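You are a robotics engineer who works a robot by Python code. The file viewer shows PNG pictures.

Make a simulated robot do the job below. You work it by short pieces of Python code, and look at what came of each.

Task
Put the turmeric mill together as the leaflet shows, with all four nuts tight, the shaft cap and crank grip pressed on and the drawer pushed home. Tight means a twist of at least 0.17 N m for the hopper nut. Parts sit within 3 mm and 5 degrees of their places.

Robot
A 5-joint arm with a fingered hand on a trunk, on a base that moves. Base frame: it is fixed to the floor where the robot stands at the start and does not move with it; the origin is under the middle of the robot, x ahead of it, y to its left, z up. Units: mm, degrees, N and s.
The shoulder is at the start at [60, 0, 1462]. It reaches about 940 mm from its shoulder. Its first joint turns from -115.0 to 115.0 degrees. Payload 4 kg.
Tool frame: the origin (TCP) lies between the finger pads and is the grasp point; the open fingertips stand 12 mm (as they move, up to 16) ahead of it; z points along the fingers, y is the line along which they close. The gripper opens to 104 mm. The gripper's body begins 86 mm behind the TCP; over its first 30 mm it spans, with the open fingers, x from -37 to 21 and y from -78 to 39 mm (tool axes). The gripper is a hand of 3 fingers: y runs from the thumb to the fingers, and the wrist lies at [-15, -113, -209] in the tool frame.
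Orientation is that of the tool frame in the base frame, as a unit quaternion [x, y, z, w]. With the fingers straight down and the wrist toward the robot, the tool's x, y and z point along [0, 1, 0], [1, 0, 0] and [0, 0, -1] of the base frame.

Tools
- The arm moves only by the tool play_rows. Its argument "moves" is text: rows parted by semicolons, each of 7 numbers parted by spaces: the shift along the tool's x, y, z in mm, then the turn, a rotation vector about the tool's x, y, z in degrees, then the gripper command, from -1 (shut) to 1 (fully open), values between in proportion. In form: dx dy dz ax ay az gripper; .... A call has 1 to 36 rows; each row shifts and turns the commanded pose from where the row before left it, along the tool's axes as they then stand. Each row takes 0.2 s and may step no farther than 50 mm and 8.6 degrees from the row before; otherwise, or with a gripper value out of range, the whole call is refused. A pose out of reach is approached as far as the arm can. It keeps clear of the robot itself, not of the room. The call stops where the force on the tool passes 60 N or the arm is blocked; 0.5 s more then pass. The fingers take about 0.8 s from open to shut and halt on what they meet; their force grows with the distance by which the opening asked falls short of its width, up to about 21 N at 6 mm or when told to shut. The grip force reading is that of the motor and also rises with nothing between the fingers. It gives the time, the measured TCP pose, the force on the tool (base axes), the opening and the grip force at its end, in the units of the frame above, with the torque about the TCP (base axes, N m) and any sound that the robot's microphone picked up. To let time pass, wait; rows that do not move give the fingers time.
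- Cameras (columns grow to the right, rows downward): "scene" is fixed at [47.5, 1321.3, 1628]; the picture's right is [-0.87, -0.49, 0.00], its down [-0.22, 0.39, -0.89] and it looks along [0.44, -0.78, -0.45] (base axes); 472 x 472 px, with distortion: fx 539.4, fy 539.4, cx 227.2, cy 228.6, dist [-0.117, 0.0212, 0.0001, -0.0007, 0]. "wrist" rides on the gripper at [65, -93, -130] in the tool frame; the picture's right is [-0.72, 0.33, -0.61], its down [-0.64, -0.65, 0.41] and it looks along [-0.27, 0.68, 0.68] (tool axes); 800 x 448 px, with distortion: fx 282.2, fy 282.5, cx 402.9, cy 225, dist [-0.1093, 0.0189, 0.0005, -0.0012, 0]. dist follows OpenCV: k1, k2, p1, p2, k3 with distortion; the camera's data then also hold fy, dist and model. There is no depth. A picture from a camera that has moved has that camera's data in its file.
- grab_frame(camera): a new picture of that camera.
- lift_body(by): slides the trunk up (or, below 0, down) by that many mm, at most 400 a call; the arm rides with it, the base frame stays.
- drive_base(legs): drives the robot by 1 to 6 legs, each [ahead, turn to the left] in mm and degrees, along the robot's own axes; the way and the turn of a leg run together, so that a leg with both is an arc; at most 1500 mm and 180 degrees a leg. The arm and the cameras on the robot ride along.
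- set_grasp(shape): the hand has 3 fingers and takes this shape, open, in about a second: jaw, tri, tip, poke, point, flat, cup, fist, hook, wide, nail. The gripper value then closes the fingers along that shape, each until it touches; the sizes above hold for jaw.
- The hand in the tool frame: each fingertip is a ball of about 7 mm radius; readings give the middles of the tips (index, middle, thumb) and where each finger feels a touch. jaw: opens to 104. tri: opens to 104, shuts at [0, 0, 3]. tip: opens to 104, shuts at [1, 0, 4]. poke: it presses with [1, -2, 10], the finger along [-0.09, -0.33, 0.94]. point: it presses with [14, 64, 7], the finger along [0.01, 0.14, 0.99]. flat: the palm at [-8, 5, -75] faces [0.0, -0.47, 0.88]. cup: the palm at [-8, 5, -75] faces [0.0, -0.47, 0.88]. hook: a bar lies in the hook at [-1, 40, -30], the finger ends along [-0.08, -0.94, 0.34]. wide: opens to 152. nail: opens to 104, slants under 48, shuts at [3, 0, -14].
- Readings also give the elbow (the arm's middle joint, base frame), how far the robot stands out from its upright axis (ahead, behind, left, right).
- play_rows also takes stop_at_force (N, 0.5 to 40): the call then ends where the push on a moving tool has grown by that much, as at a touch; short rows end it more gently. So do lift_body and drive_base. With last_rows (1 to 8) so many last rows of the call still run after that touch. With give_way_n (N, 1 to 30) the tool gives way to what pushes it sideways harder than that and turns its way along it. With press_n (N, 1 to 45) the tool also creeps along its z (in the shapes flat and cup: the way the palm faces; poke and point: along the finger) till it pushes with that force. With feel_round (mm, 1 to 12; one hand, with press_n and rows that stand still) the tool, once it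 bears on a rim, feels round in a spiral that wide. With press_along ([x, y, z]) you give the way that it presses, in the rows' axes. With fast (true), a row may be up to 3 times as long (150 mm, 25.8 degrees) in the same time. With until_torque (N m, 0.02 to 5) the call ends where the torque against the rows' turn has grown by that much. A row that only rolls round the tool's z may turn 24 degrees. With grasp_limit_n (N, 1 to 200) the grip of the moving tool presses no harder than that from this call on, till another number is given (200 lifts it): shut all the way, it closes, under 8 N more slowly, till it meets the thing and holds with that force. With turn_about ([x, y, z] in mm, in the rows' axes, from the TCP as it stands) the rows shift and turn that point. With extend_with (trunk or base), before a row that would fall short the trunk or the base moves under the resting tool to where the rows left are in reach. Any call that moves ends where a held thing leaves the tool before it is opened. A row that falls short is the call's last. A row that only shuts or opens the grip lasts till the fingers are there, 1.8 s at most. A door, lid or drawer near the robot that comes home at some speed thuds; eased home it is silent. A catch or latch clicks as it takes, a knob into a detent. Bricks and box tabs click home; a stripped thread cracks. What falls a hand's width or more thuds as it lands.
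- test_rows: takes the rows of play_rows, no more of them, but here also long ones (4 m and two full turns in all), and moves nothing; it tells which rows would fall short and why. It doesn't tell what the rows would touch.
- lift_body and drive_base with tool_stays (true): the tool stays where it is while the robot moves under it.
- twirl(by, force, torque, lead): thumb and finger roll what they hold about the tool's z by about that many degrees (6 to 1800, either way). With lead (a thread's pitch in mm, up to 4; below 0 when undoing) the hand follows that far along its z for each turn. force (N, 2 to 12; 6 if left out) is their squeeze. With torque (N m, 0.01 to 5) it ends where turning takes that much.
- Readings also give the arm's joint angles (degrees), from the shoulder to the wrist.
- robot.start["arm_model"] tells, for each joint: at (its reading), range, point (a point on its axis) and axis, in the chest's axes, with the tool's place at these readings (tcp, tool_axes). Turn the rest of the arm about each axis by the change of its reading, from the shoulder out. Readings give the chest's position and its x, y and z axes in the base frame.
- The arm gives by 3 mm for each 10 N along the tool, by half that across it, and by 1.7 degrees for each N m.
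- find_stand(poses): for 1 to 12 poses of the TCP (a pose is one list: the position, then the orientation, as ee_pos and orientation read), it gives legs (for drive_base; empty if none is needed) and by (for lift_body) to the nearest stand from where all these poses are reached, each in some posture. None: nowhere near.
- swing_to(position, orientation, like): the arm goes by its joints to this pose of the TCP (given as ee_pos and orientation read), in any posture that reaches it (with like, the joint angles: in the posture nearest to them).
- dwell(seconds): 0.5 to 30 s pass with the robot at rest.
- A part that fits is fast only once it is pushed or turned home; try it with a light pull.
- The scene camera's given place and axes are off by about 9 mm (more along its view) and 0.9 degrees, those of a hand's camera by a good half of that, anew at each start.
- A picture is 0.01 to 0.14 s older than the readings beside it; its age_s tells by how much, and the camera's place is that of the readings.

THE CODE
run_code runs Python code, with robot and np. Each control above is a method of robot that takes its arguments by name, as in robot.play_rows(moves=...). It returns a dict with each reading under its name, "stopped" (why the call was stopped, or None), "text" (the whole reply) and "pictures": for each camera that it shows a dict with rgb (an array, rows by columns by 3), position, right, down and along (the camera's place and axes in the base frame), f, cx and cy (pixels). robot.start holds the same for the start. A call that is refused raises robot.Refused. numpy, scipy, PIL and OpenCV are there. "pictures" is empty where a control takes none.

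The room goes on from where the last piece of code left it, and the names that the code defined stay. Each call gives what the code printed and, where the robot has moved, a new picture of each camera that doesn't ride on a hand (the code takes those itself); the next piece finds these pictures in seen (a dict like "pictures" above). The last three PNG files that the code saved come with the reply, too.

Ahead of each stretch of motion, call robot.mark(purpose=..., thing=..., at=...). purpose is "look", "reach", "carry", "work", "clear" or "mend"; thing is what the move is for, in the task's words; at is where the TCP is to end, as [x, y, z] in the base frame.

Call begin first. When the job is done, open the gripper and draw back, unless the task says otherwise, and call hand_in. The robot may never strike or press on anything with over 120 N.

Request:
begin()

```text
The code runs in /workdir/runs/start0.
time_s: 0.0
ee_pos: [345.4, 25.5, 1021.4]
orientation: [0.686, 0.686, 0.185, 0.154]
wrist_force: [0.2, 0.0, 0.4]
torque: [-0.02, 0.04, -0.01]
width: 103.5
grasp_force: 0.0
shape: jaw
fingertips: [[5.7, 58.2, 2.8], [-11.2, 58.7, 3.9], [0.1, -58.8, 1.9]]
joint angles: [-1.7, 92.9, 0.0, 137.4, 0.0, -115.2, 2.7]
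elbow: [397.5, 12.3, 1407.4]
trunk travel left (down, up): [-975.0, 15.0]
robot x, y, heading: [2.7, -0.1, 0.1]
stands out: [468.0, 286.0, 326.0, 326.0]
chest position: [-1.1, 1.4, 1461.6]
chest axes: [[1.0, 0.0, 0.0], [0.0, 1.0, -0.0001], [0.0, 0.0001, 1.0]]
at 0 s; pictures: scene
```

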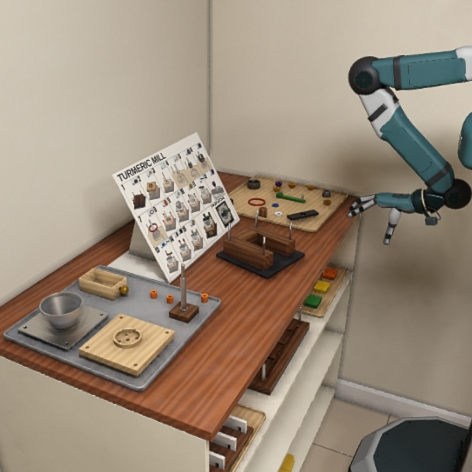

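```python
import pprint, os
from PIL import Image
s=robot.start
for k,v in s.items():
    if k!='pictures': print(k, v)
for k,p in s['pictures'].items():
    print(k,{a:b for a,b in p.items() if a!='rgb'})
r=robot.grab_frame(camera='wrist')
print(r.keys())
p=r['pictures']['wrist']
print({a:b for a,b in p.items() if a!='rgb'})
Image.fromarray(p['rgb']).save('w0.png')
im=Image.fromarray(s['pictures']['scene']['rgb'])
im.resize((1416,1416),Image.LANCZOS).save('s0.png')
print(os.getcwd(), os.listdir('.'))
```

```text
stopped None
text time_s: 0.0
ee_pos: [345.4, 25.5, 1021.4]
orientation: [0.686, 0.686, 0.185, 0.154]
wrist_force: [0.2, 0.0, 0.4]
torque: [-0.02, 0.04, -0.01]
width: 103.5
grasp_force: 0.0
shape: jaw
fingertips: [[5.7, 58.2, 2.8], [-11.2, 58.7, 3.9], [0.1, -58.8, 1.9]]
joint angles: [-1.7, 92.9, 0.0, 137.4, 0.0, -115.2, 2.7]
elbow: [397.5, 12.3, 1407.4]
trunk travel left (down, up): [-975.0, 15.0]
robot x, y, heading: [2.7, -0.1, 0.1]
stands out: [468.0, 286.0, 326.0, 326.0]
chest position: [-1.1, 1.4, 1461.6]
chest axes: [[1.0, 0.0, 0.0], [0.0, 1.0, -0.0001], [0.0, 0.0001, 1.0]]
time_s 0.0
ee_pos [345.4, 25.5, 1021.4]
orientation [0.686, 0.686, 0.185, 0.154]
wrist_force [0.2, 0.0, 0.4]
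torque [-0.02, 0.04, -0.01]
width 103.5
grasp_force 0.0
shape jaw
fingertips [[5.7, 58.2, 2.8], [-11.2, 58.7, 3.9], [0.1, -58.8, 1.9]]
joint angles [-1.7, 92.9, 0.0, 137.4, 0.0, -115.2, 2.7]
elbow [397.5, 12.3, 1407.4]
trunk travel left (down, up) [-975.0, 15.0]
robot x, y, heading [2.7, -0.1, 0.1]
stands out [468.0, 286.0, 326.0, 326.0]
chest position [-1.1, 1.4, 1461.6]
chest axes [[1.0, 0.0, 0.0], [0.0, 1.0, -0.0001], [0.0, 0.0001, 1.0]]
arm_model {'at': [-1.75, 92.95, 0.0, 137.43, 0.0, -115.17, 2.68], 'range': [[-112.0, 112.0], [-18.0, 155.0], [0.0, 0.0], [2.0, 147.0], [0.0, 0.0], [-115.0, 115.0], [-172.0, 172.0]], 'point': [[60.0, -0.1, -99.9], [60.0, -0.1, 0.1], [161.6, 3.0, -5.2], [396.8, 10.1, -54.7], [333.3, 8.2, -155.8], [147.6, 2.6, -309.6], [210.9, 4.5, -339.4]], 'axis': [[0.0, 0.0001, -1.0], [-0.0305, 0.9995, 0.0001], [0.0, 0.0, 0.0], [-0.0305, 0.9995, 0.0001], [0.0, 0.0, 0.0], [-0.0305, 0.9995, 0.0001], [0.9044, 0.0276, -0.4259]], 'slides': [False, False, False, False, False, False, False], 'tcp': [345.3, 25.4, -441.1], 'tool_axes': [[-0.0105, 0.999, 0.0424], [0.885, -0.0105, 0.4655], [0.4655, 0.0424, -0.884]]}
scene {'position': array([  47.5, 1321.3, 1628. ]), 'right': array([-0.8709, -0.4915,  0.    ]), 'down': array([-0.2217,  0.3928, -0.8925]), 'along': array([ 0.4387, -0.7772, -0.4511]), 'f': 539.4, 'cx': 227.2, 'cy': 228.6, 'fy': 539.4, 'dist': array([-1.17e-01,  2.12e-02,  1.00e-04, -7.00e-04,  0.00e+00]), 'model': 'radial', 'age_s': 0.02}
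wrist {'position': array([ 200.6,   86.2, 1094.9]), 'right': array([ 0.0104, -0.7468,  0.6649]), 'down': array([-0.3834, -0.6171, -0.6871]), 'along': array([ 0.9236, -0.2478, -0.2928]), 'f': 282.2, 'cx': 402.9, 'cy': 225.0, 'fy': 282.5, 'dist': array([-0.1093,  0.0189,  0.0005, -0.0012,  0.    ]), 'model': 'radial', 'age_s': 0.017}
dict_keys(['stopped', 'text', 'taken', 'pictures'])
{'position': array([ 200.6,   86.2, 1094.9]), 'right': array([ 0.0104, -0.7468,  0.6649]), 'down': array([-0.3834, -0.6171, -0.6871]), 'along': array([ 0.9236, -0.2478, -0.2928]), 'f': 282.2, 'cx': 402.9, 'cy': 225.0, 'fy': 282.5, 'dist': array([-0.1093,  0.0189,  0.0005, -0.0012,  0.    ]), 'model': 'radial', 'age_s': 0.017}
/workdir/runs/start0 ['now.json', '.link', 's0.png', '.new', '.mark', '.shown', 'printed.txt', 'w0.png', 'pics']
at 0 s; pictures: w0.png, s0.png
```

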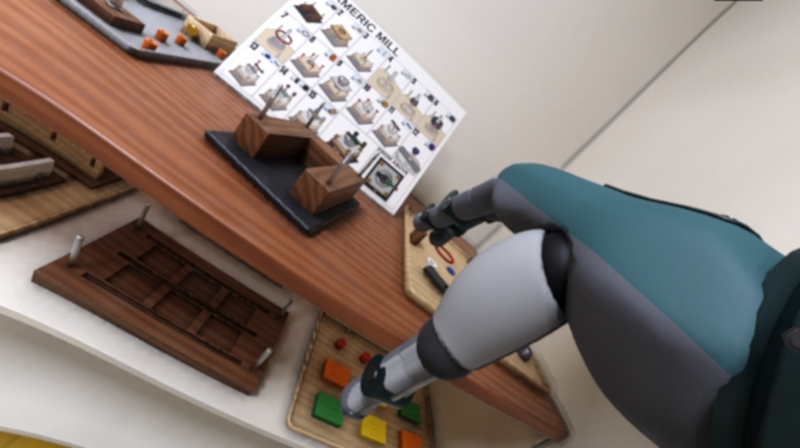

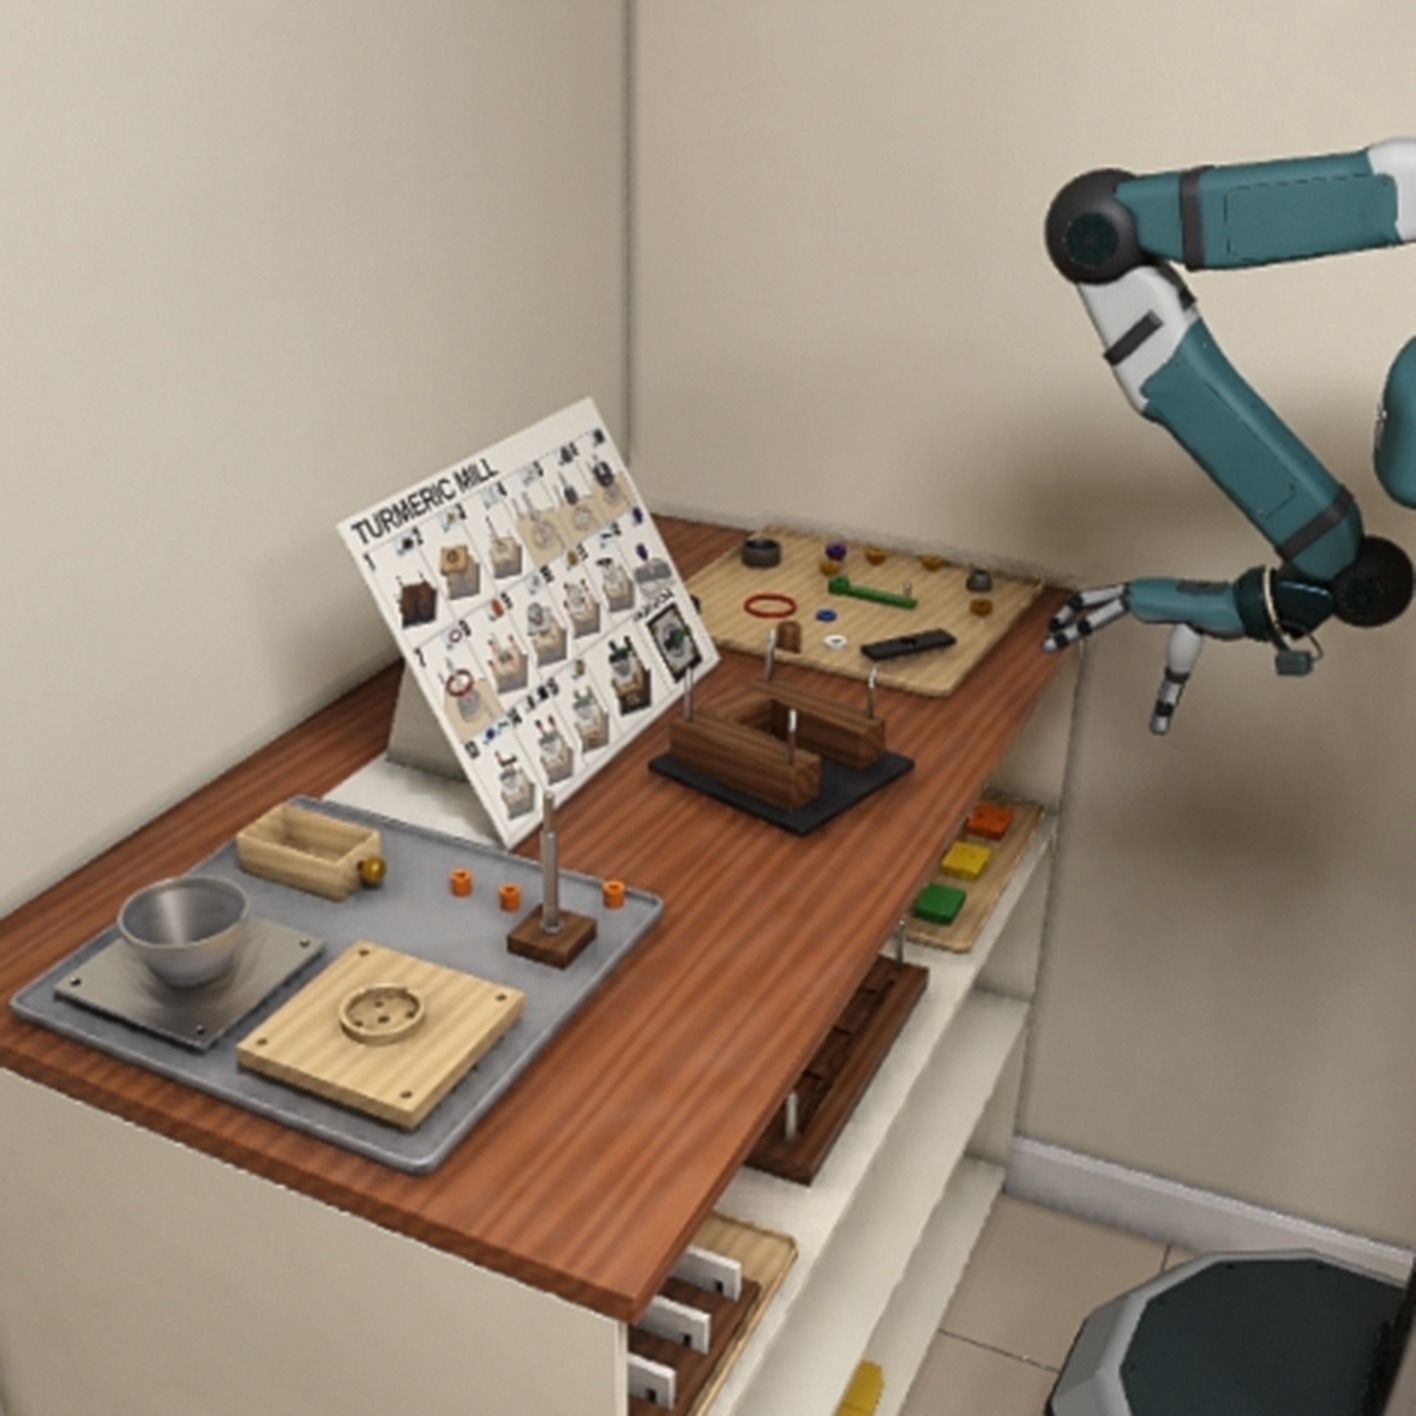

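```python
import cv2
from scipy.spatial.transform import Rotation as Rot
from PIL import ImageDraw
S0=s['pictures']['scene']; W0=p
def Kof(P): return np.array([[P['f'],0,P['cx']],[0,P['fy'],P['cy']],[0,0,1.]])
def Rof(P):
    M=np.array([P['right'],P['down'],P['along']]).T
    u,_,vt=np.linalg.svd(M); return u@vt
def ray(P,uv):
    q=cv2.undistortPointsIter(np.array([[uv]],float),Kof(P),np.array(P['dist']),None,None,(3,100,1e-9))[0,0]
    d=Rof(P)@np.array([q[0],q[1],1.]); return np.array(P['position'],float),d/np.linalg.norm(d)
def onz(P,uv,z):
    o,d=ray(P,uv); return o+d*(z-o[2])/d[2]
def proj(P,X):
    X=np.atleast_2d(np.array(X,float)); c=(X-P['position'])@Rof(P)
    return cv2.projectPoints(c,np.zeros(3),np.zeros(3),Kof(P),np.array(P['dist']))[0][:,0]
def tri(obs):
    A=np.zeros((3,3));b=np.zeros(3);rs=[]
    for P,uv in obs:
        o,d=ray(P,uv);M=np.eye(3)-np.outer(d,d);A+=M;b+=M@o;rs.append((o,M))
    X=np.linalg.solve(A,b); return X,[round(float(np.linalg.norm(M@(X-o))),1) for o,M in rs]
def crop(P,box,k,name,grid=True):
    rgb=P['rgb'] if isinstance(P,dict) else P
    x0,y0,x1,y1=box
    im=Image.fromarray(rgb).crop(box).resize(((x1-x0)*k,(y1-y0)*k),Image.BICUBIC)
    if grid:
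        d=ImageDraw.Draw(im); st=10 if k>=6 else 20
        for x in range((x0//st+1)*st,x1,st):
            X=(x-x0+.5)*k; d.line([X,0,X,8],fill=(255,255,0)); d.text((X+2,8),str(x),fill=(255,255,0))
        for y in range((y0//st+1)*st,y1,st):
            Y=(y-y0+.5)*k; d.line([0,Y,8,Y],fill=(255,255,0)); d.text((10,Y-5),str(y),fill=(255,255,0))
    im.save(name); return im
np.set_printoptions(precision=1,suppress=True)
crop(S0,(200,160,360,290),8,'a.png'); crop(S0,(0,250,230,400),6,'b.png'); crop(W0,(190,0,480,250),4,'c.png')
```

```text
at 0 s; pictures: a.png, b.png, c.png
```

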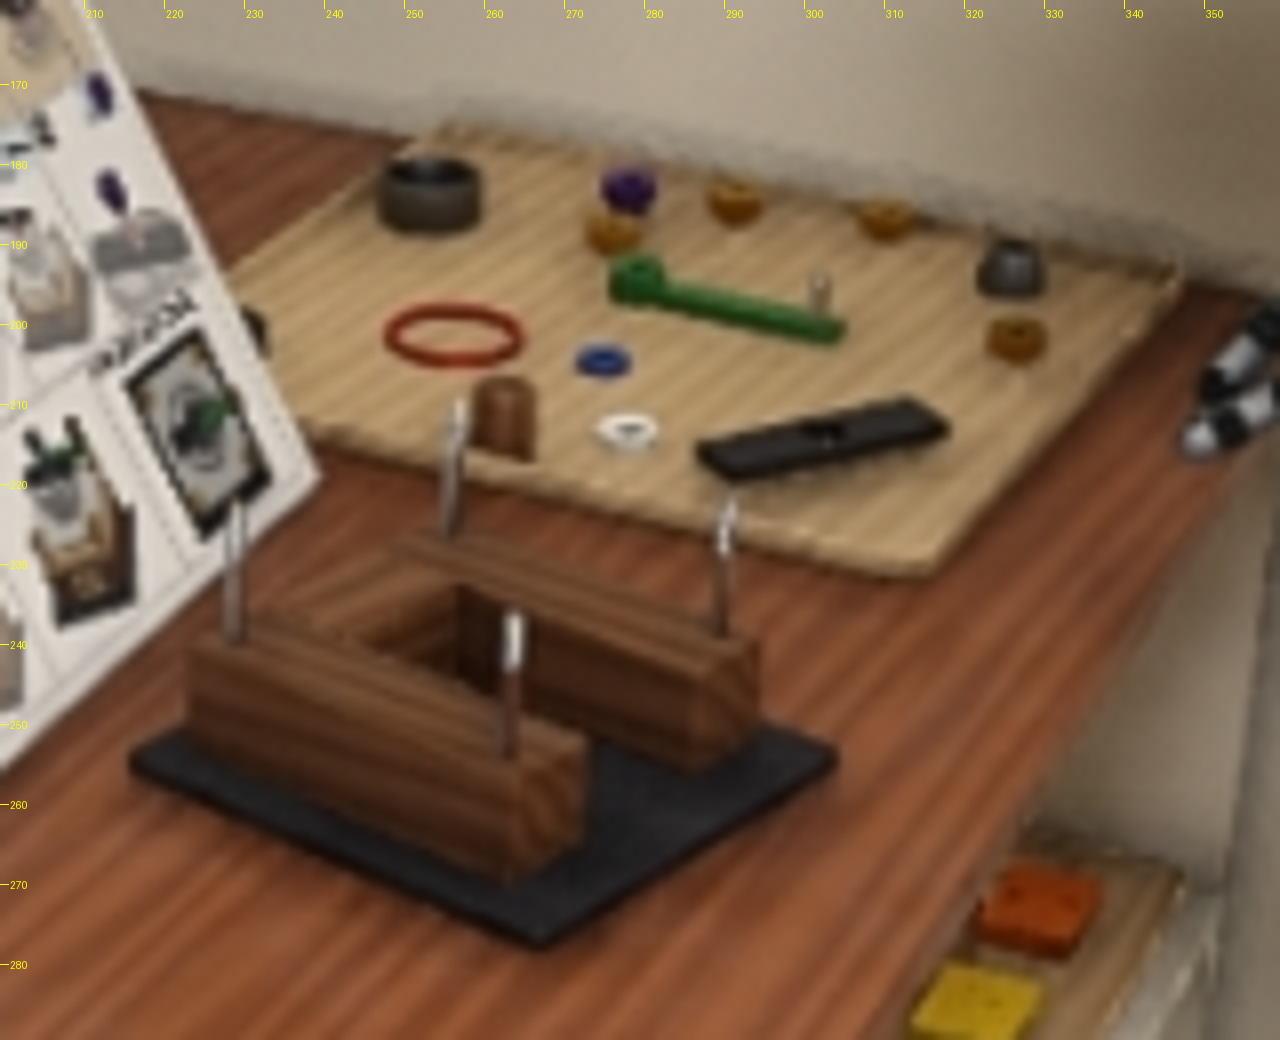

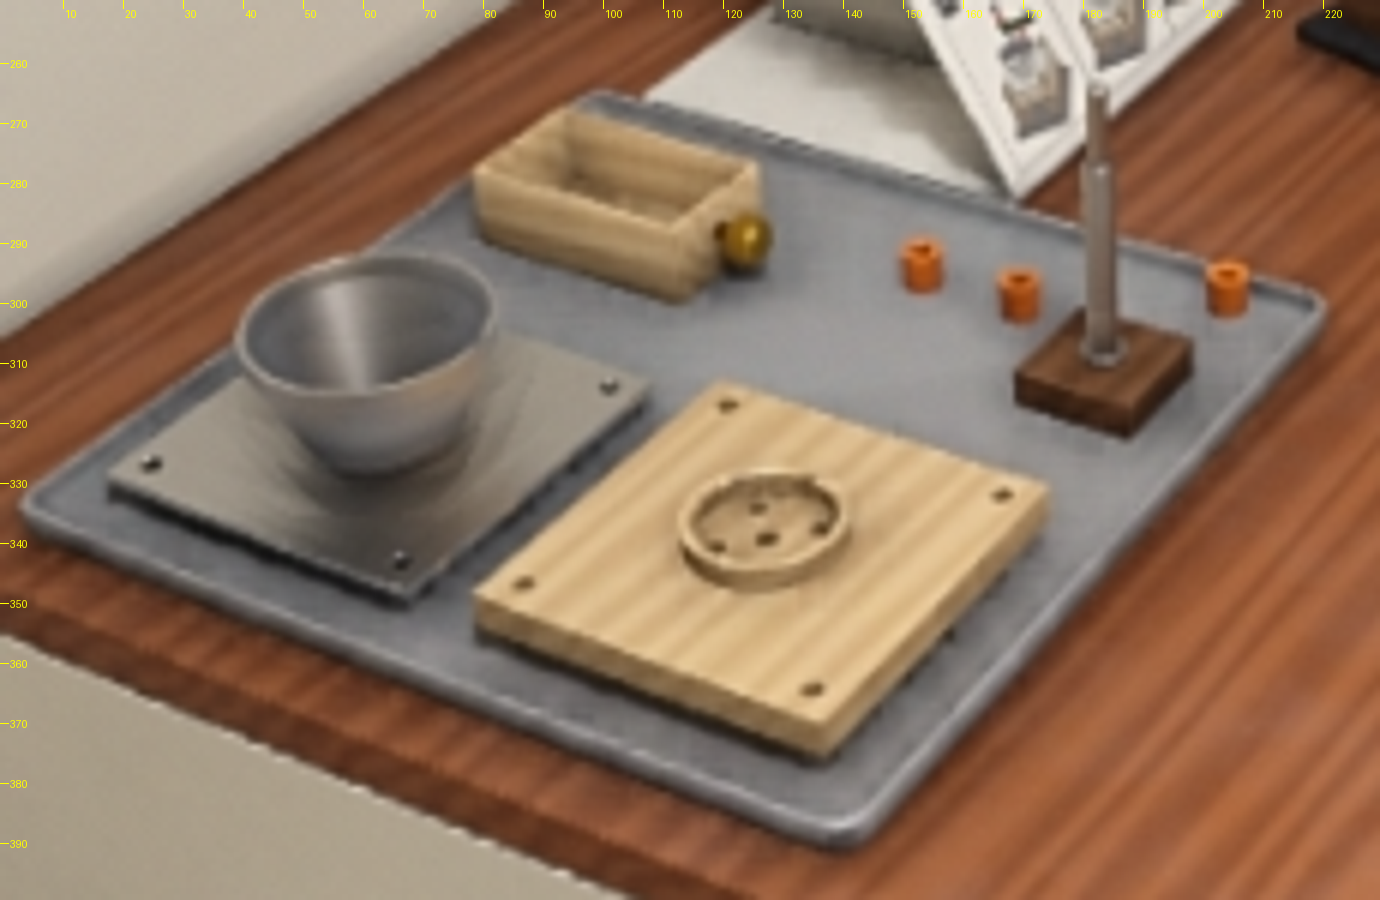

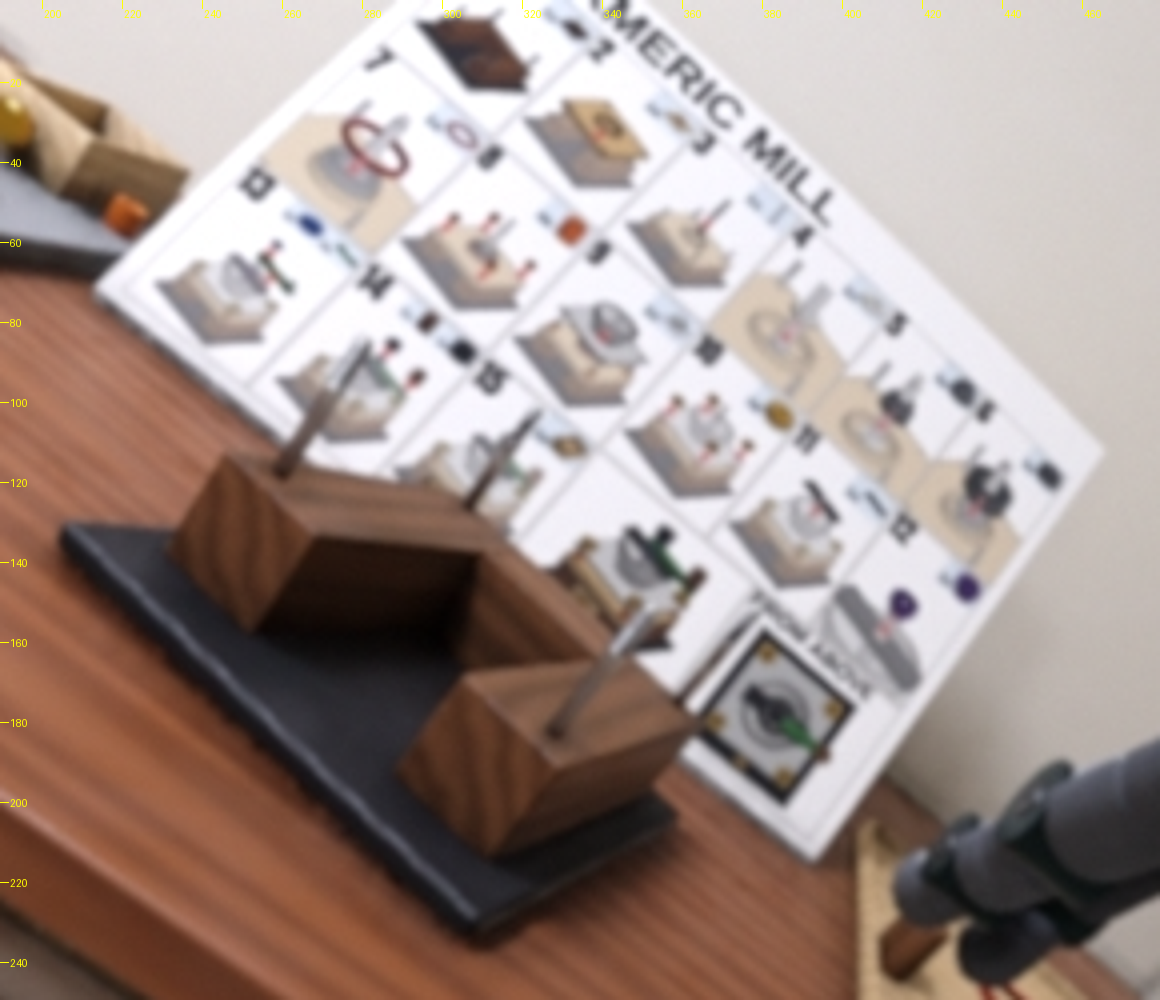

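```python
def cp(box,k,x,y): return (box[0]+x/k-.5, box[1]+y/k-.5)
A=lambda x,y: cp((200,160),8,x,y); B=lambda x,y: cp((0,250),6,x,y); C=lambda x,y: cp((190,0),4,x,y)
pairs={'studFL_base':(A(508,757),C(283,472)),'studFL_top':(A(514,612),C(365,343)),'studFR_base':(A(720,633),C(555,737)),'studFR_top':(A(729,498),C(655,600)),
'studBL_base':(A(234,641),C(472,505)),'studBL_top':(A(238,500),C(537,412)),
'plateFL':(A(540,940),C(62,528)),'plateFR':(A(838,755),C(472,922)),
'leafBL':(B(1018,198),C(95,292)),'leafBR':(A(322,478),C(815,860)),'leafTR':((591/3-.5,397/3-.5),C(1105,450)),
'wallFLtop':(A(510,770),C(228,455)),'wallFLbot':(A(510,882),C(168,552))}
for k,(a,b) in pairs.items(): print(k,*tri([(S0,a),(W0,b)]))
crop(W0,(30,0,260,110),6,'a.png'); crop(W0,(380,190,580,448),5,'b.png')
```

```text
studFL_base [563.7 225.  957.3] [12.1, 12.1]
studFL_top [ 562.2  224.3 1008.1] [10.5, 10.5]
studFR_base [540.8 105.7 953.9] [12.6, 12.6]
studFR_top [ 537.6  108.5 1008.1] [13.5, 13.5]
studBL_base [678.4 197.4 958. ] [13.1, 13.1]
studBL_top [ 676.2  196.6 1007.9] [10.3, 10.3]
plateFL [534.7 259.5 911.7] [8.7, 8.7]
plateFR [502.8  88.6 906.4] [11.2, 11.2]
leafBL [735.6 400.5 910.8] [8.8, 8.8]
leafBR [763.7 -28.2 906. ] [15.3, 15.3]
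leafTR [ 900.5  -13.5 1171.7] [15.7, 15.7]
wallFLtop [556.4 237.3 956.4] [8.4, 8.4]
wallFLbot [555.8 237.9 916.6] [9.7, 9.7]
at 0 s; pictures: a.png, b.png
```

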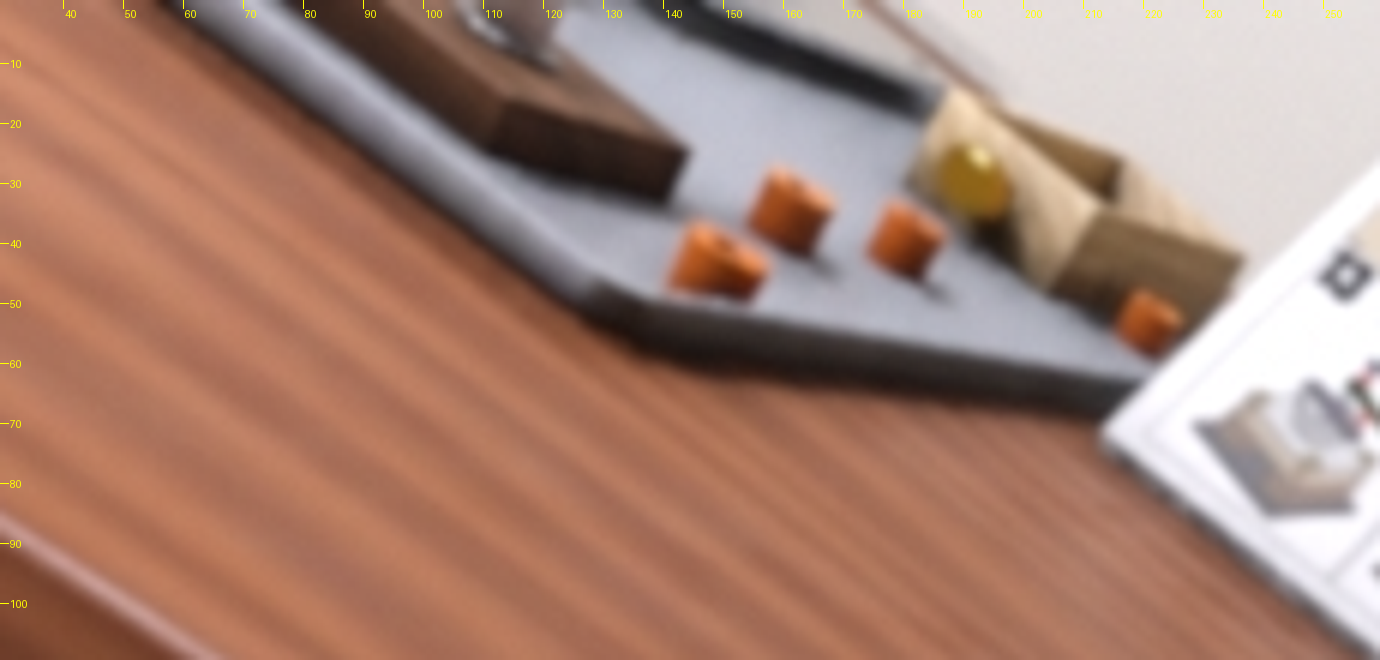

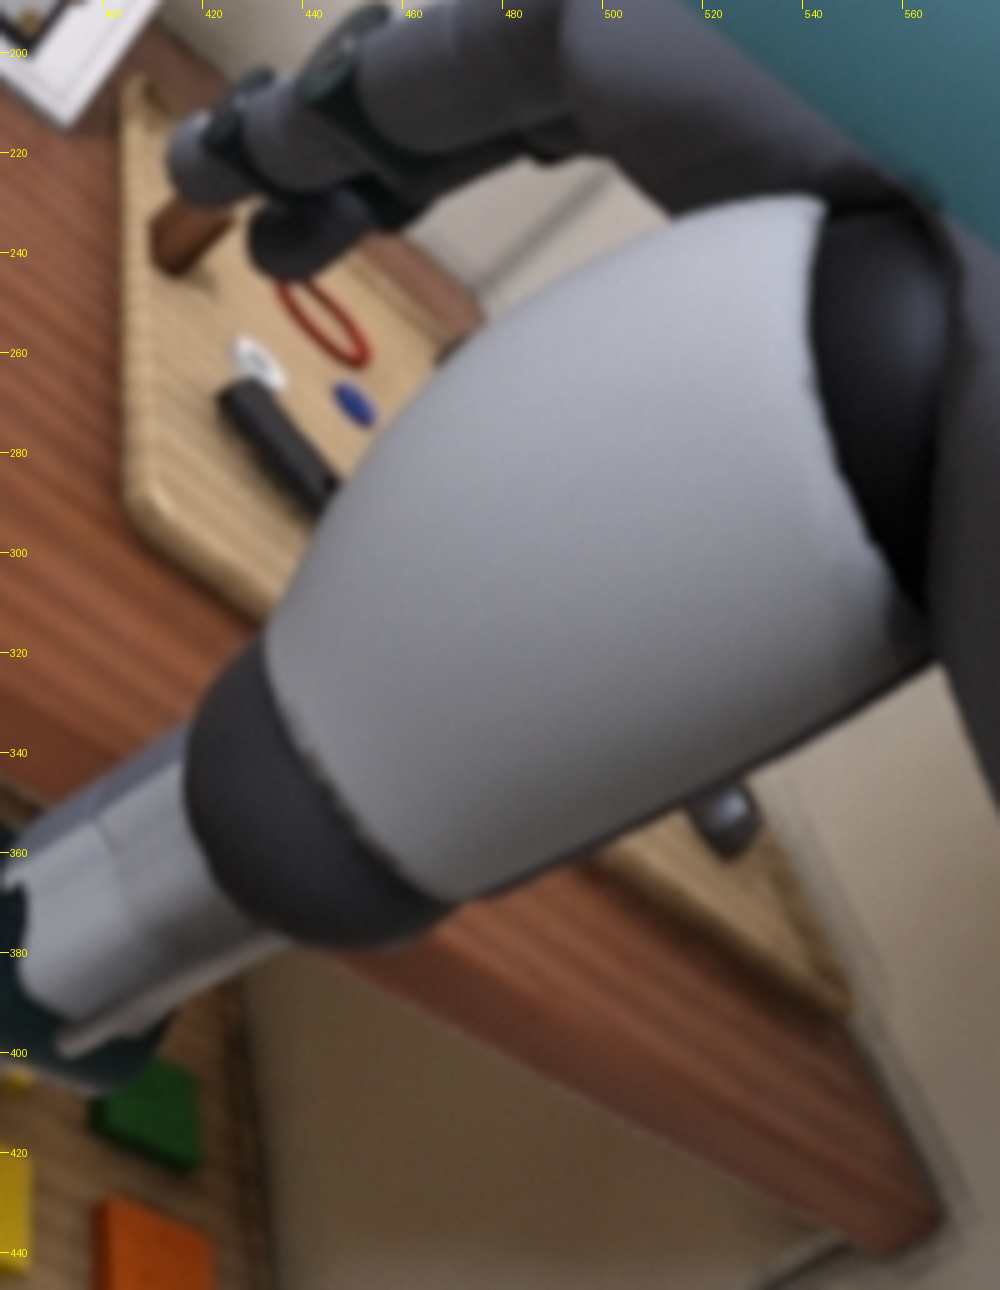

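```python
D=lambda x,y:(x/3-.5,y/3-.5)
zc=895
pts={'counter FL':(D(635,1298),zc),'counter FR':(D(1078,590),zc),'counter BR':(A(135,92),zc),'counter back':(D(0,918),zc),'counter left':(D(0,1045),zc),
'wood a':(B(725,380),zc+18),'wood b':(B(1050,488),zc+18),'wood c':(B(825,725),zc+18),'wood d':(B(475,595),zc+18),
'wh a':(B(728,405),zc+18),'wh b':(B(1002,495),zc+18),'wh c':(B(812,689),zc+18),'wh d':(B(524,583),zc+18),
'hop h1':(B(152,464),zc+10),'hop h2':(B(609,386),zc+10),'hop h3':(B(402,561),zc+10),
'shaft':(B(1104,355),zc+20),'drawer a':(B(478,240),zc+3),'drawer b':(B(680,303),zc+3),'sp1':(B(922,285),zc+3),'sp2':(B(1020,314),zc+3),'sp3':(B(1228,308),zc+3),
'ringburr':(A(430,215),zc+3),'purple':(A(629,205),zc+3),'n1':(A(614,243),zc+3),'n2':(A(735,212),zc+3),'n3':(A(885,229),zc+3),'n4':(A(1016,350),zc+3),'cone':(A(1011,285),zc+3),
'gasket':(A(454,338),zc+3),'blue':(A(603,363),zc+3),'white':(A(627,433),zc+3),'grip':(A(505,450),zc+3),'bridge':(A(825,445),zc+3),'crank hub':(A(638,295),zc+3),'crank pin':(A(822,335),zc+3),'cap':(A(245,350),zc+3),
'plate FL':(A(540,940),zc+6),'plate FR':(A(838,755),zc+6),'plate BL':(A(130,757),zc+6),'leafBL':(B(1018,198),zc),'leafBR':(A(322,478),zc),
'floor corner':(D(1005,1195),0),'floor wall':(D(1416,1285),0)}
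for k,(uv,z) in pts.items(): print(k,onz(S0,uv,z))
AM=robot.start['arm_model']
JI=[0,1,3,5,6]
def fk_chest(q):
    R=np.eye(3);t=np.zeros(3);pts=[]
    for i in JI:
        ax=np.array(AM['axis'][i]);ax=ax/np.linalg.norm(ax);p0=np.array(AM['point'][i])
        pts.append(R@p0+t)
        Ri=Rot.from_rotvec(ax*np.radians(q[i]-AM['at'][i])).as_matrix()
        t=R@(p0-Ri@p0)+t;R=R@Ri
    T=np.array(AM['tool_axes']).T;u,_,vt=np.linalg.svd(T);T=u@vt
    return R@np.array(AM['tcp'])+t,R@T,pts
print(fk_chest(s['joint angles']))
np.set_printoptions(precision=4)
T=fk_chest(AM['at'])[1];print(T.T@np.array(AM['axis'][6]),T.T@(np.array(AM['point'][6])-AM['tcp']),T.T@(np.array(AM['point'][5])-AM['tcp']))
print(Rot.from_quat(s['orientation']).as_matrix().T)
np.set_printoptions(precision=1)
print(open('now.json').read()[:1500]); print(os.listdir('pics')); print([m for m in dir(robot) if not m.startswith('_')])
```

```text
counter FL [398.3 756.4 895. ]
counter FR [ 486.7 -381.   895. ]
counter BR [1036.6 -346.9  895. ]
counter back [1034.2  681.1  895. ]
counter left [906.2 788.5 895. ]
wood a [745.7 574.9 913. ]
wood b [602.3 568.3 913. ]
wood c [595.  708.6 913. ]
wood d [739.7 717.3 913. ]
wh a [734.6 586.8 913. ]
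wh b [614.9 580.2 913. ]
wh c [609.5 696.7 913. ]
wh d [729.5 703.8 913. ]
hop h1 [903.9 716.4 905. ]
hop h2 [789.4 591.9 905. ]
hop h3 [782.9 709.9 905. ]
shaft [629.2 492.5 915. ]
drawer a [912.1 534.  898. ]
drawer b [809.5 527.4 898. ]
sp1 [733.2 468.7 898. ]
sp2 [687.3 465.9 898. ]
sp3 [618.1 421.7 898. ]
ringburr [ 840.3 -271.8  898. ]
purple [ 768.2 -326.4  898. ]
n1 [ 755.6 -283.   898. ]
n2 [ 723.6 -342.4  898. ]
n3 [ 657.9 -357.3  898. ]
n4 [ 561.8 -261.5  898. ]
cone [ 587.3 -325.6  898. ]
gasket [ 770.6 -156.8  898. ]
blue [ 705.9 -164.4  898. ]
white [ 669.  -107.6  898. ]
grip [704.3 -69.6 898. ]
bridge [ 596.  -136.2  898. ]
crank hub [ 722.6 -235.8  898. ]
crank pin [ 638.1 -235.6  898. ]
cap [ 840.4 -103.2  898. ]
plate FL [532.4 256.4 901. ]
plate FR [495.   98.6 901. ]
plate BL [705.8 218.7 901. ]
leafBL [739.7 392.4 895. ]
leafBR [758.  -17.3 895. ]
floor corner [ 471.7 -341.3    0. ]
floor wall [ -71.9 -436.5    0. ]
(array([ 346. ,   25.2, -440.8]), array([[-0. ,  0.9,  0.5],
       [ 1. , -0. ,  0. ],
       [ 0. ,  0.5, -0.9]]), [array([ 60. ,  -0.1, -99.9]), array([60. , -0.1,  0.1]), array([396.9,   9.8, -54.4]), array([ 148. ,    2.5, -309.7]), array([ 211.4,    4.4, -339.3])])
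[0.     0.6018 0.7987] [ -15.159   -71.3811 -153.3558] [ -15.1302 -113.5086 -209.2469]
[[-0.0105  0.999   0.0426]
 [ 0.885  -0.0105  0.4655]
 [ 0.4655  0.0426 -0.884 ]]
{"scene": "pics/001_scene"}
['001_scene.png', '000_scene.png', '000_wrist.json', '000_scene.json', '000_wrist.png', '002_wrist.png', '002_wrist.json', '001_scene.json']
['Refused', 'start']
at 0 s; pictures: none, as the robot has not moved
```

```python
lib=r'''
import pickle
R0=np.array([[0,1,0],[1,0,0],[0,0,-1.]]).T
A0=R0@np.array([0,.6018,.7987])
WR=np.array([-15.13,-113.5,-209.25])
def Rz(a): return Rot.from_euler('z',a,degrees=True).as_matrix()
def Ry(a): return Rot.from_euler('y',a,degrees=True).as_matrix()
ST={'r':robot.start,'g':1.0}
def cur():
    r=ST['r']; return np.array(r['ee_pos'],float),Rot.from_quat(r['orientation']).as_matrix()
def shoulder():
    r=ST['r']; return np.array(r['chest position'],float)+60*np.array(r['chest axes'][0])
def heading():
    a=ST['r']['chest axes'][0]; return np.degrees(np.arctan2(a[1],a[0]))
def orient(p,tilt=0,roll=0,S=None):
    S=shoulder() if S is None else S
    Rl=Ry(-tilt)@Rot.from_rotvec(A0*np.radians(roll)).as_matrix()@R0
    off=-(Rl@WR)[1]; d=np.array(p[:2])-S[:2]
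    az=np.degrees(np.arctan2(d[1],d[0])-np.arcsin(off/np.linalg.norm(d)))
    return Rz(az)@Rl
def azof(R):
    a=R@np.array([0,.6018,.7987]); return np.degrees(np.arctan2(a[1],a[0]))
def tiltroll(R):
    a=R@np.array([0,.6018,.7987]); az=azof(R)
    tilt=np.degrees(np.arcsin(a[2])-np.arcsin(A0[2]))
    rv=Rot.from_matrix(Ry(tilt)@Rz(-az)@R@R0.T).as_rotvec()
    return tilt,np.degrees(rv@A0)
def upd(r,show=True):
    if 'ee_pos' in r: ST['r']=r
    if show:
        p,R=cur(); t,ro=tiltroll(R)
        print('t',r['time_s'],'p',p,'az/tilt/roll %.1f %.1f %.1f'%(azof(R),t,ro),'F',r['wrist_force'],'T',r['torque'],'w',r['width'],'gf',r['grasp_force'],'| stopped:',r['stopped'])
        known=('time_s','ee_pos','orientation','wrist_force','torque','width','grasp_force','shape','fingertips','joint angles','elbow','trunk travel','robot x','stands out','chest')
        for l in r['text'].split('\n'):
            if l and not l.startswith(known): print('   ',l)
    return r
def rows_from(poses,p=None,R=None):
    if p is None: p,R=cur()
    out=[]
    for q,Q,g in poses:
        d=R.T@(q-p); a=np.degrees(Rot.from_matrix(R.T@Q).as_rotvec())
        out.append(' '.join('%.3f'%v for v in (*d,*a,g))); p,R=q,Q
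    return out
def plan(wps,v=42,blend=45,acc=16,g=None,vend=None):
    """wps: (x,y,z[,tilt[,roll[,grip]]]); smooth path with rounded corners"""
    p,R=cur(); t,ro=tiltroll(R); g0=ST['g'] if g is None else g
    K=[np.array([*p,t,ro,g0])]
    for w in wps:
        w=list(w); base=[0,0,0,0,0,K[-1][5]]; K.append(np.array(w+base[len(w):],float))
    def dist(a,b): return max(np.linalg.norm((a-b)[:3]),np.linalg.norm((a-b)[3:5])*6.5,1e-6)
    pts=[K[0]]
    for i in range(1,len(K)-1):
        a,b,c=K[i-1:i+2]; l1,l2=dist(a,b),dist(b,c); r1=min(blend,l1*.5); r2=min(blend,l2*.5)
        u=b+(a-b)*r1/l1; w=b+(c-b)*r2/l2
        for s_ in np.linspace(0,1,12): pts.append((1-s_)**2*u+2*s_*(1-s_)*b+s_**2*w)
    pts.append(K[-1]); pts=np.array(pts)
    L=np.concatenate([[0],np.cumsum([dist(a,b) for a,b in zip(pts[:-1],pts[1:])])]); T=L[-1]
    for n in range(1,200):
        st=np.array([min(v,acc*(i+.7),acc*.75*(n-i-.4)) for i in range(n)])
        if st.sum()>=T: break
    ss=np.cumsum(st)*T/st.sum(); out=[]
    for s_ in ss:
        k=np.array([np.interp(s_,L,pts[:,j]) for j in range(6)])
        out.append((k[:3],orient(k[:3],k[3],k[4]),float(np.clip(k[5],-1,1))))
    return out
def go(wps,test=False,hold=0,v=42,blend=45,acc=16,g=None,**kw):
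    P=plan(wps,v,blend,acc,g); P=P+[P[-1]]*hold; rows=rows_from(P)
    if test:
        print(len(rows),'rows:',robot.test_rows(moves=';'.join(rows[:36]))['text']); return
    for i in range(0,len(rows),36):
        r=upd(robot.play_rows(moves=';'.join(rows[i:i+36]),**kw))
        if r['stopped']: break
    ST['g']=P[-1][2]; return r
def raw(rows,**kw):
    r=upd(robot.play_rows(moves=';'.join(' '.join('%.3f'%v for v in x) for x in rows),**kw)); ST['g']=rows[-1][6]; return r
PIC={}
def snap(name,save=True,cam='wrist'):
    P=dict(robot.grab_frame(camera=cam)['pictures'][cam]); P['p'],P['R']=cur(); P['tips']=ST['r']['fingertips']; P['cam']=cam
    PIC[name]=P
    if save: Image.fromarray(P['rgb']).resize((P['rgb'].shape[1]*2,P['rgb'].shape[0]*2),Image.BICUBIC).save(name+'.png')
    return P
'''
exec(lib); open('lib.py','w').write(lib)
p0,Rr=cur(); W0=dict(W0); W0['p'],W0['R']=p0,Rr; W0['tips']=s['fingertips']; W0['cam']='wrist'; PIC['w0']=W0
CT=Rr.T@(W0['position']-p0); CR=Rr.T@Rof(W0); print(CT,CR.T*100, tiltroll(Rr), azof(Rr), azof(orient(p0,*tiltroll(Rr))))
def virt(p,R):
    P=dict(W0); P['position']=p+R@CT; M=R@CR; P['right'],P['down'],P['along']=M.T; return P
LF=np.array([[738,398,905],[762,-25,905],[900,-15,1172],[876,408,1172.]])
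def preview(p,tilt,roll):
    P=virt(np.array(p,float),orient(p,tilt,roll)); im=W0['rgb'].copy()//2
    for a in np.linspace(0,1,7):
        l=[(LF[0]*(1-a)+LF[1]*a)*(1-b)+(LF[3]*(1-a)+LF[2]*a)*b for b in np.linspace(0,1,10)]
        cv2.polylines(im,[proj(P,l).astype(np.int32)],False,(255,255,0))
    for b in [0,.29,.58,.87]:
        l=[(LF[0]*(1-a)+LF[1]*a)*(1-b)+(LF[3]*(1-a)+LF[2]*a)*b for a in np.linspace(0,1,10)]
        cv2.polylines(im,[proj(P,l).astype(np.int32)],False,(255,255,0))
    cv2.putText(im,str((p,tilt,roll)),(400,430),0,.6,(255,255,255)); return im
c=[((730,30,1080),10,0),((720,220,1080),10,0),((740,40,1090),20,-30),((740,40,1090),20,30),((700,80,1070),10,-20),((760,60,1120),0,0)]
ims=[preview(*x) for x in c]
Image.fromarray(np.vstack([np.hstack(ims[i:i+2]) for i in (0,2,4)])).save('a.png')
```

```text
[  65.3  -94.6 -129.8] [[-71.8  32.7 -61.5]
 [-64.2 -65.3  40.3]
 [-27.   68.4  67.8]] (np.float64(27.79723926930465), np.float64(2.6968452498413105)) 1.7524388606218013 1.4638895426632852
at 0 s; pictures: a.png
```

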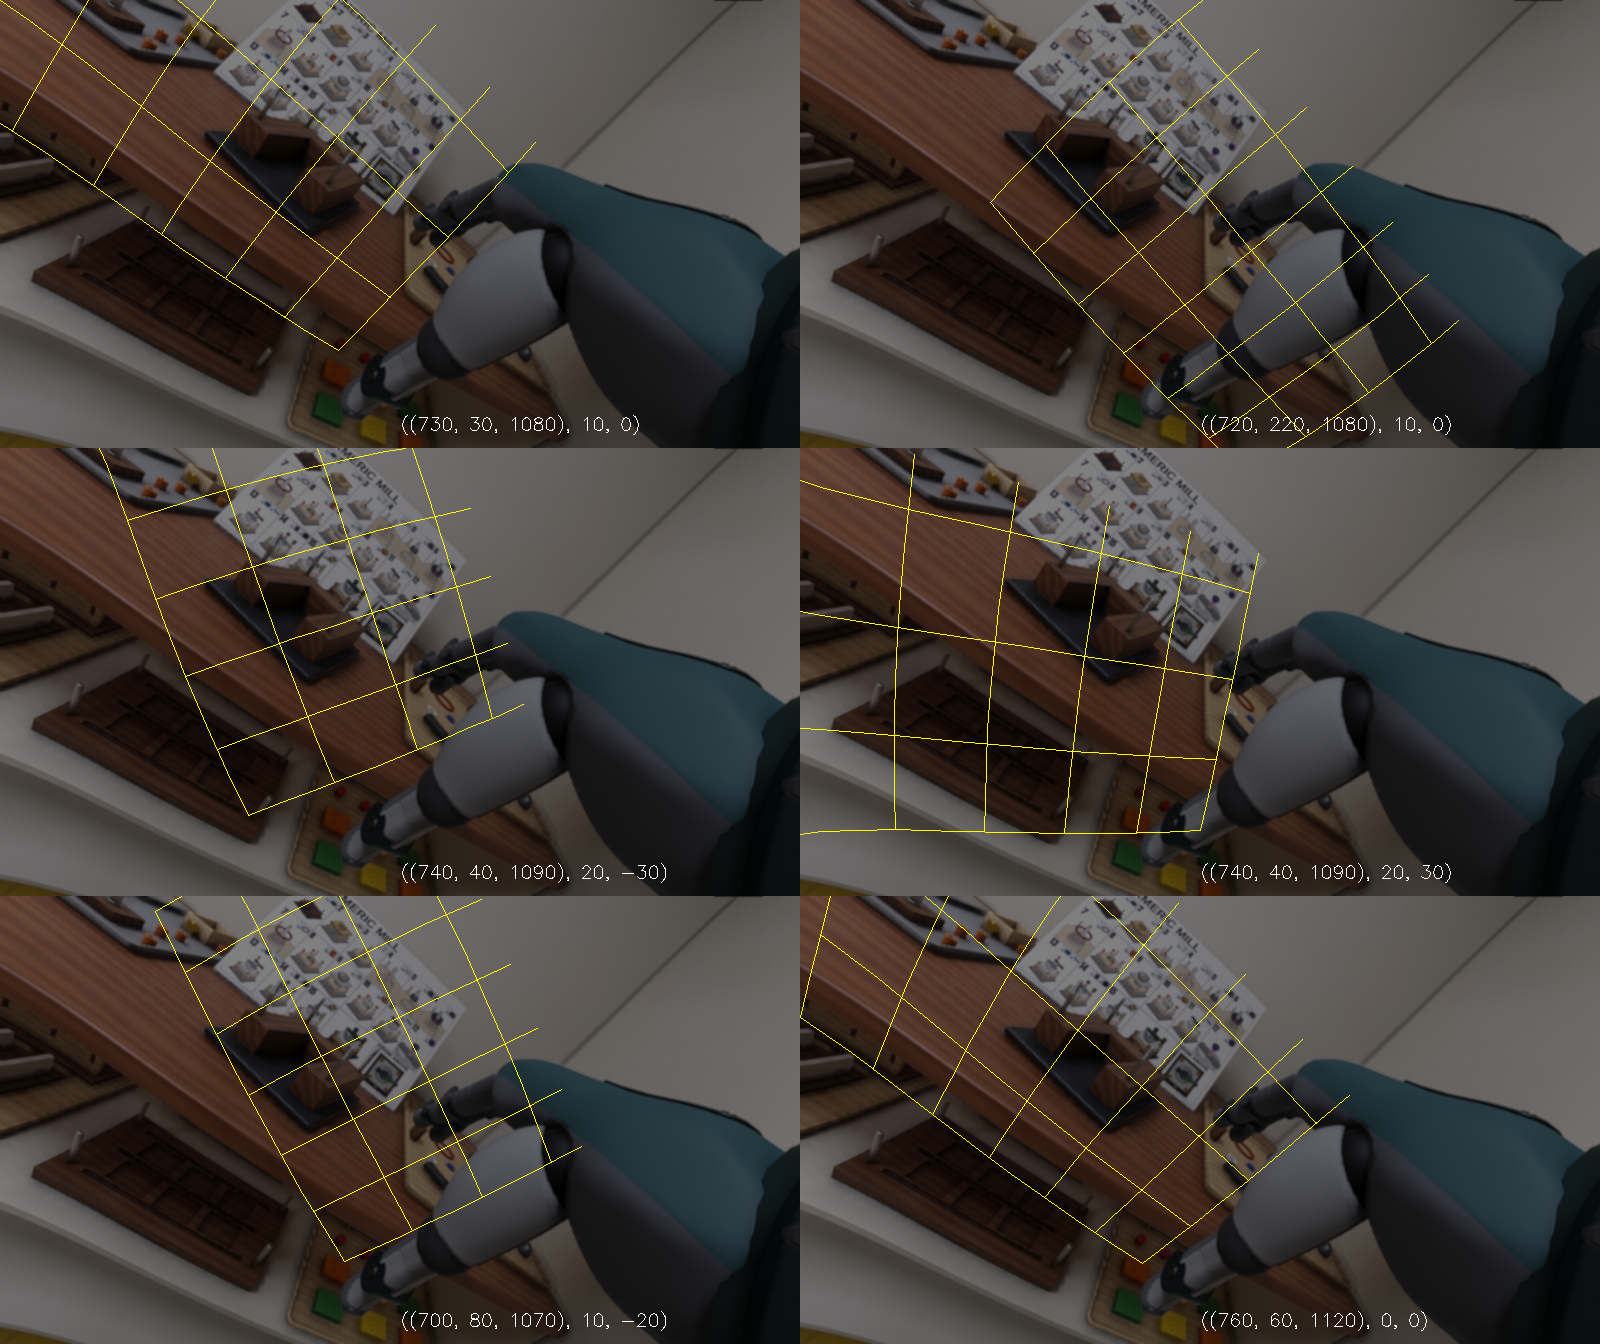

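```python
lib2=r'''
SH=[]
def shoulder_est(r):
    a=np.array(r['chest axes'][0]); c1=np.array(r['chest position'])+60*a
    pc,Rc,_=fk_chest(r['joint angles']); CA=np.array(r['chest axes']).T
    c2=np.array(r['ee_pos'])-CA@pc+60*a
    return .25*c1+.75*c2
def shoulder():
    if not SH: SH.append(shoulder_est(ST['r']))
    return np.mean(SH[-12:],axis=0)
_upd=upd
def upd(r,show=True):
    if 'ee_pos' in r:
        e=shoulder_est(r)
        if SH and np.linalg.norm((e-shoulder())[:2])>7: SH.clear()
        SH.append(e)
    return _upd(r,show)
'''
exec(lib2); open('lib2.py','w').write(lib2)
print(shoulder())
go([(430,28,1070,20,2),(530,30,1085,10,5)],test=True)
robot.mark(purpose='look',thing='leaflet',at=[725,30,1085])
r=go([(430,28,1070,20,2),(530,30,1085,10,5)])
print(r['text']); P=snap('w1')
```

```text
[  59.3    0.6 1462. ]
8 rows: every row is in reach
fingertips at the last pose, as now bent (base frame): [[588.0, 33.0, 1092.0], [588.0, 16.0, 1090.0], [472.0, 33.0, 1073.0]]
t 2.1 p [ 528.6   30.3 1085.2] az/tilt/roll 1.7 9.8 5.1 F [-1.3, 0.5, 0.6] T [-0.01, 0.06, 0.0] w 103.7 gf 0.1 | stopped: None
    joints allow a turn about the tool's z of: [0.0, 0.0]
time_s: 2.1
ee_pos: [528.6, 30.3, 1085.2]
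orientation: [0.717, 0.691, 0.082, 0.038]
wrist_force: [-1.3, 0.5, 0.6]
torque: [-0.01, 0.06, 0.0]
width: 103.7
grasp_force: 0.1
shape: jaw
fingertips: [[5.7, 58.2, 2.8], [-11.2, 58.7, 3.9], [0.1, -58.8, 1.9]]
joint angles: [-1.5, 54.9, 0.0, 127.5, 0.0, -49.2, 5.0]
elbow: [356.9, 7.7, 1625.4]
joints allow a turn about the tool's z of: [0.0, 0.0]
trunk travel left (down, up): [-975.0, 15.0]
robot x, y, heading: [2.7, -0.1, 0.1]
stands out: [602.0, 286.0, 326.0, 326.0]
chest position: [-1.2, 1.5, 1461.6]
chest axes: [[1.0, 0.0, 0.0], [0.0, 1.0, -0.0001], [0.0, 0.0001, 1.0]]
at 2 s; pictures: scene, w1.png
```

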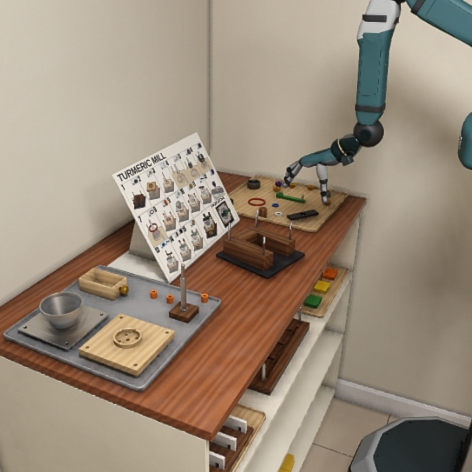

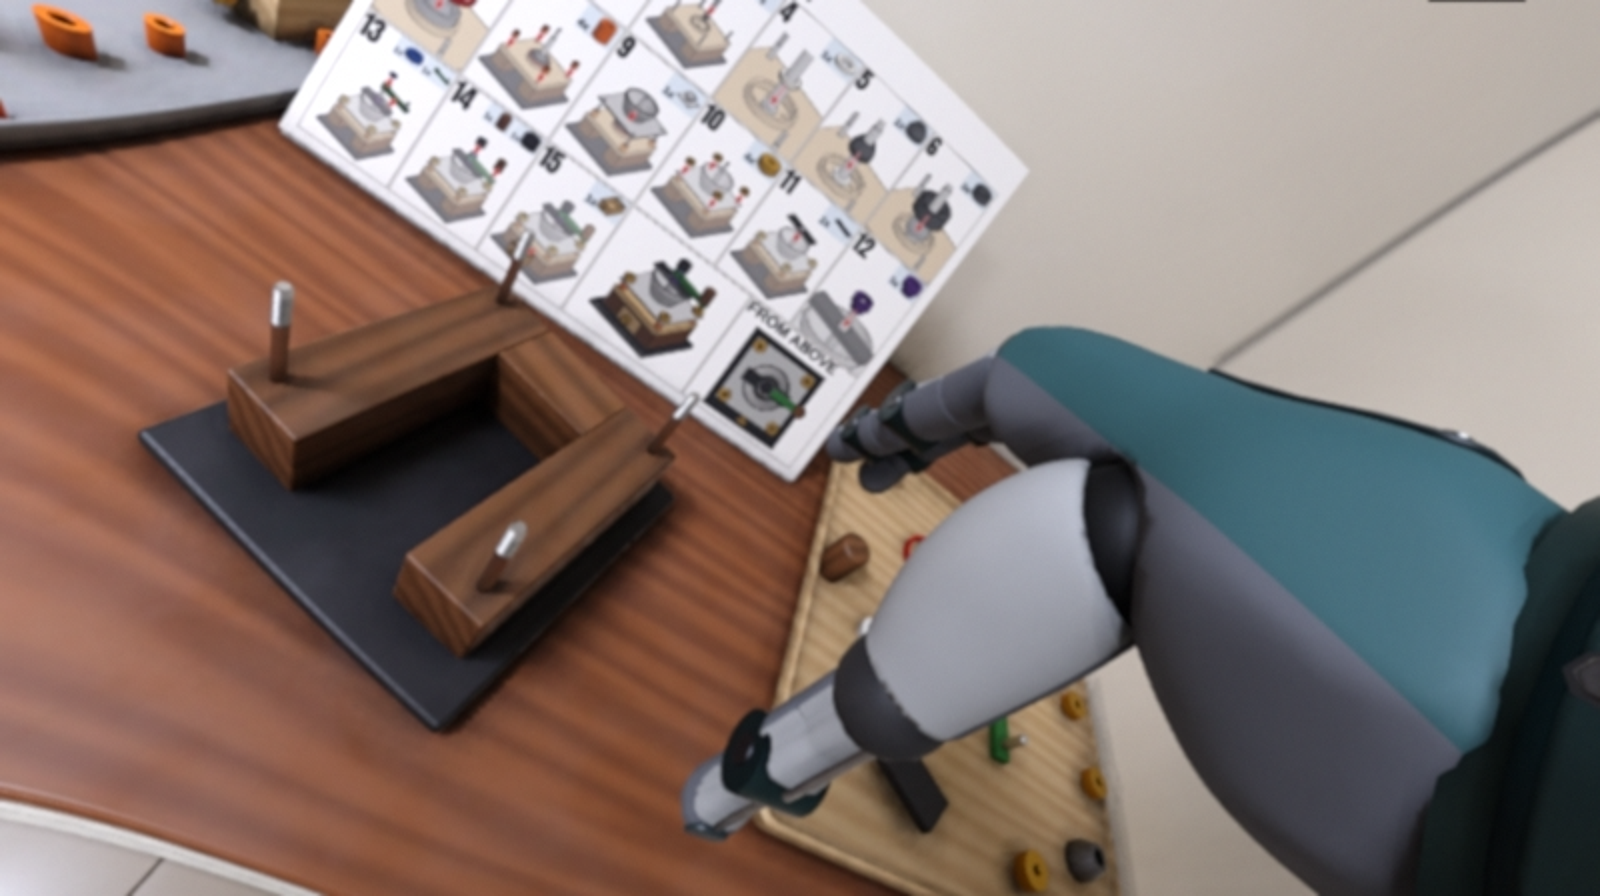

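```python
r=go([(725,35,1088,13,12)])
P=snap('w2')
```

```text
t 4.2 p [ 727.4   34.2 1088.5] az/tilt/roll 1.2 13.1 12.0 F [-0.2, 0.1, -1.3] T [0.0, -0.04, 0.01] w 103.7 gf 0.1 | stopped: None
    joints allow a turn about the tool's z of: [0.0, 0.0]
at 4 s; pictures: scene, w2.png
```

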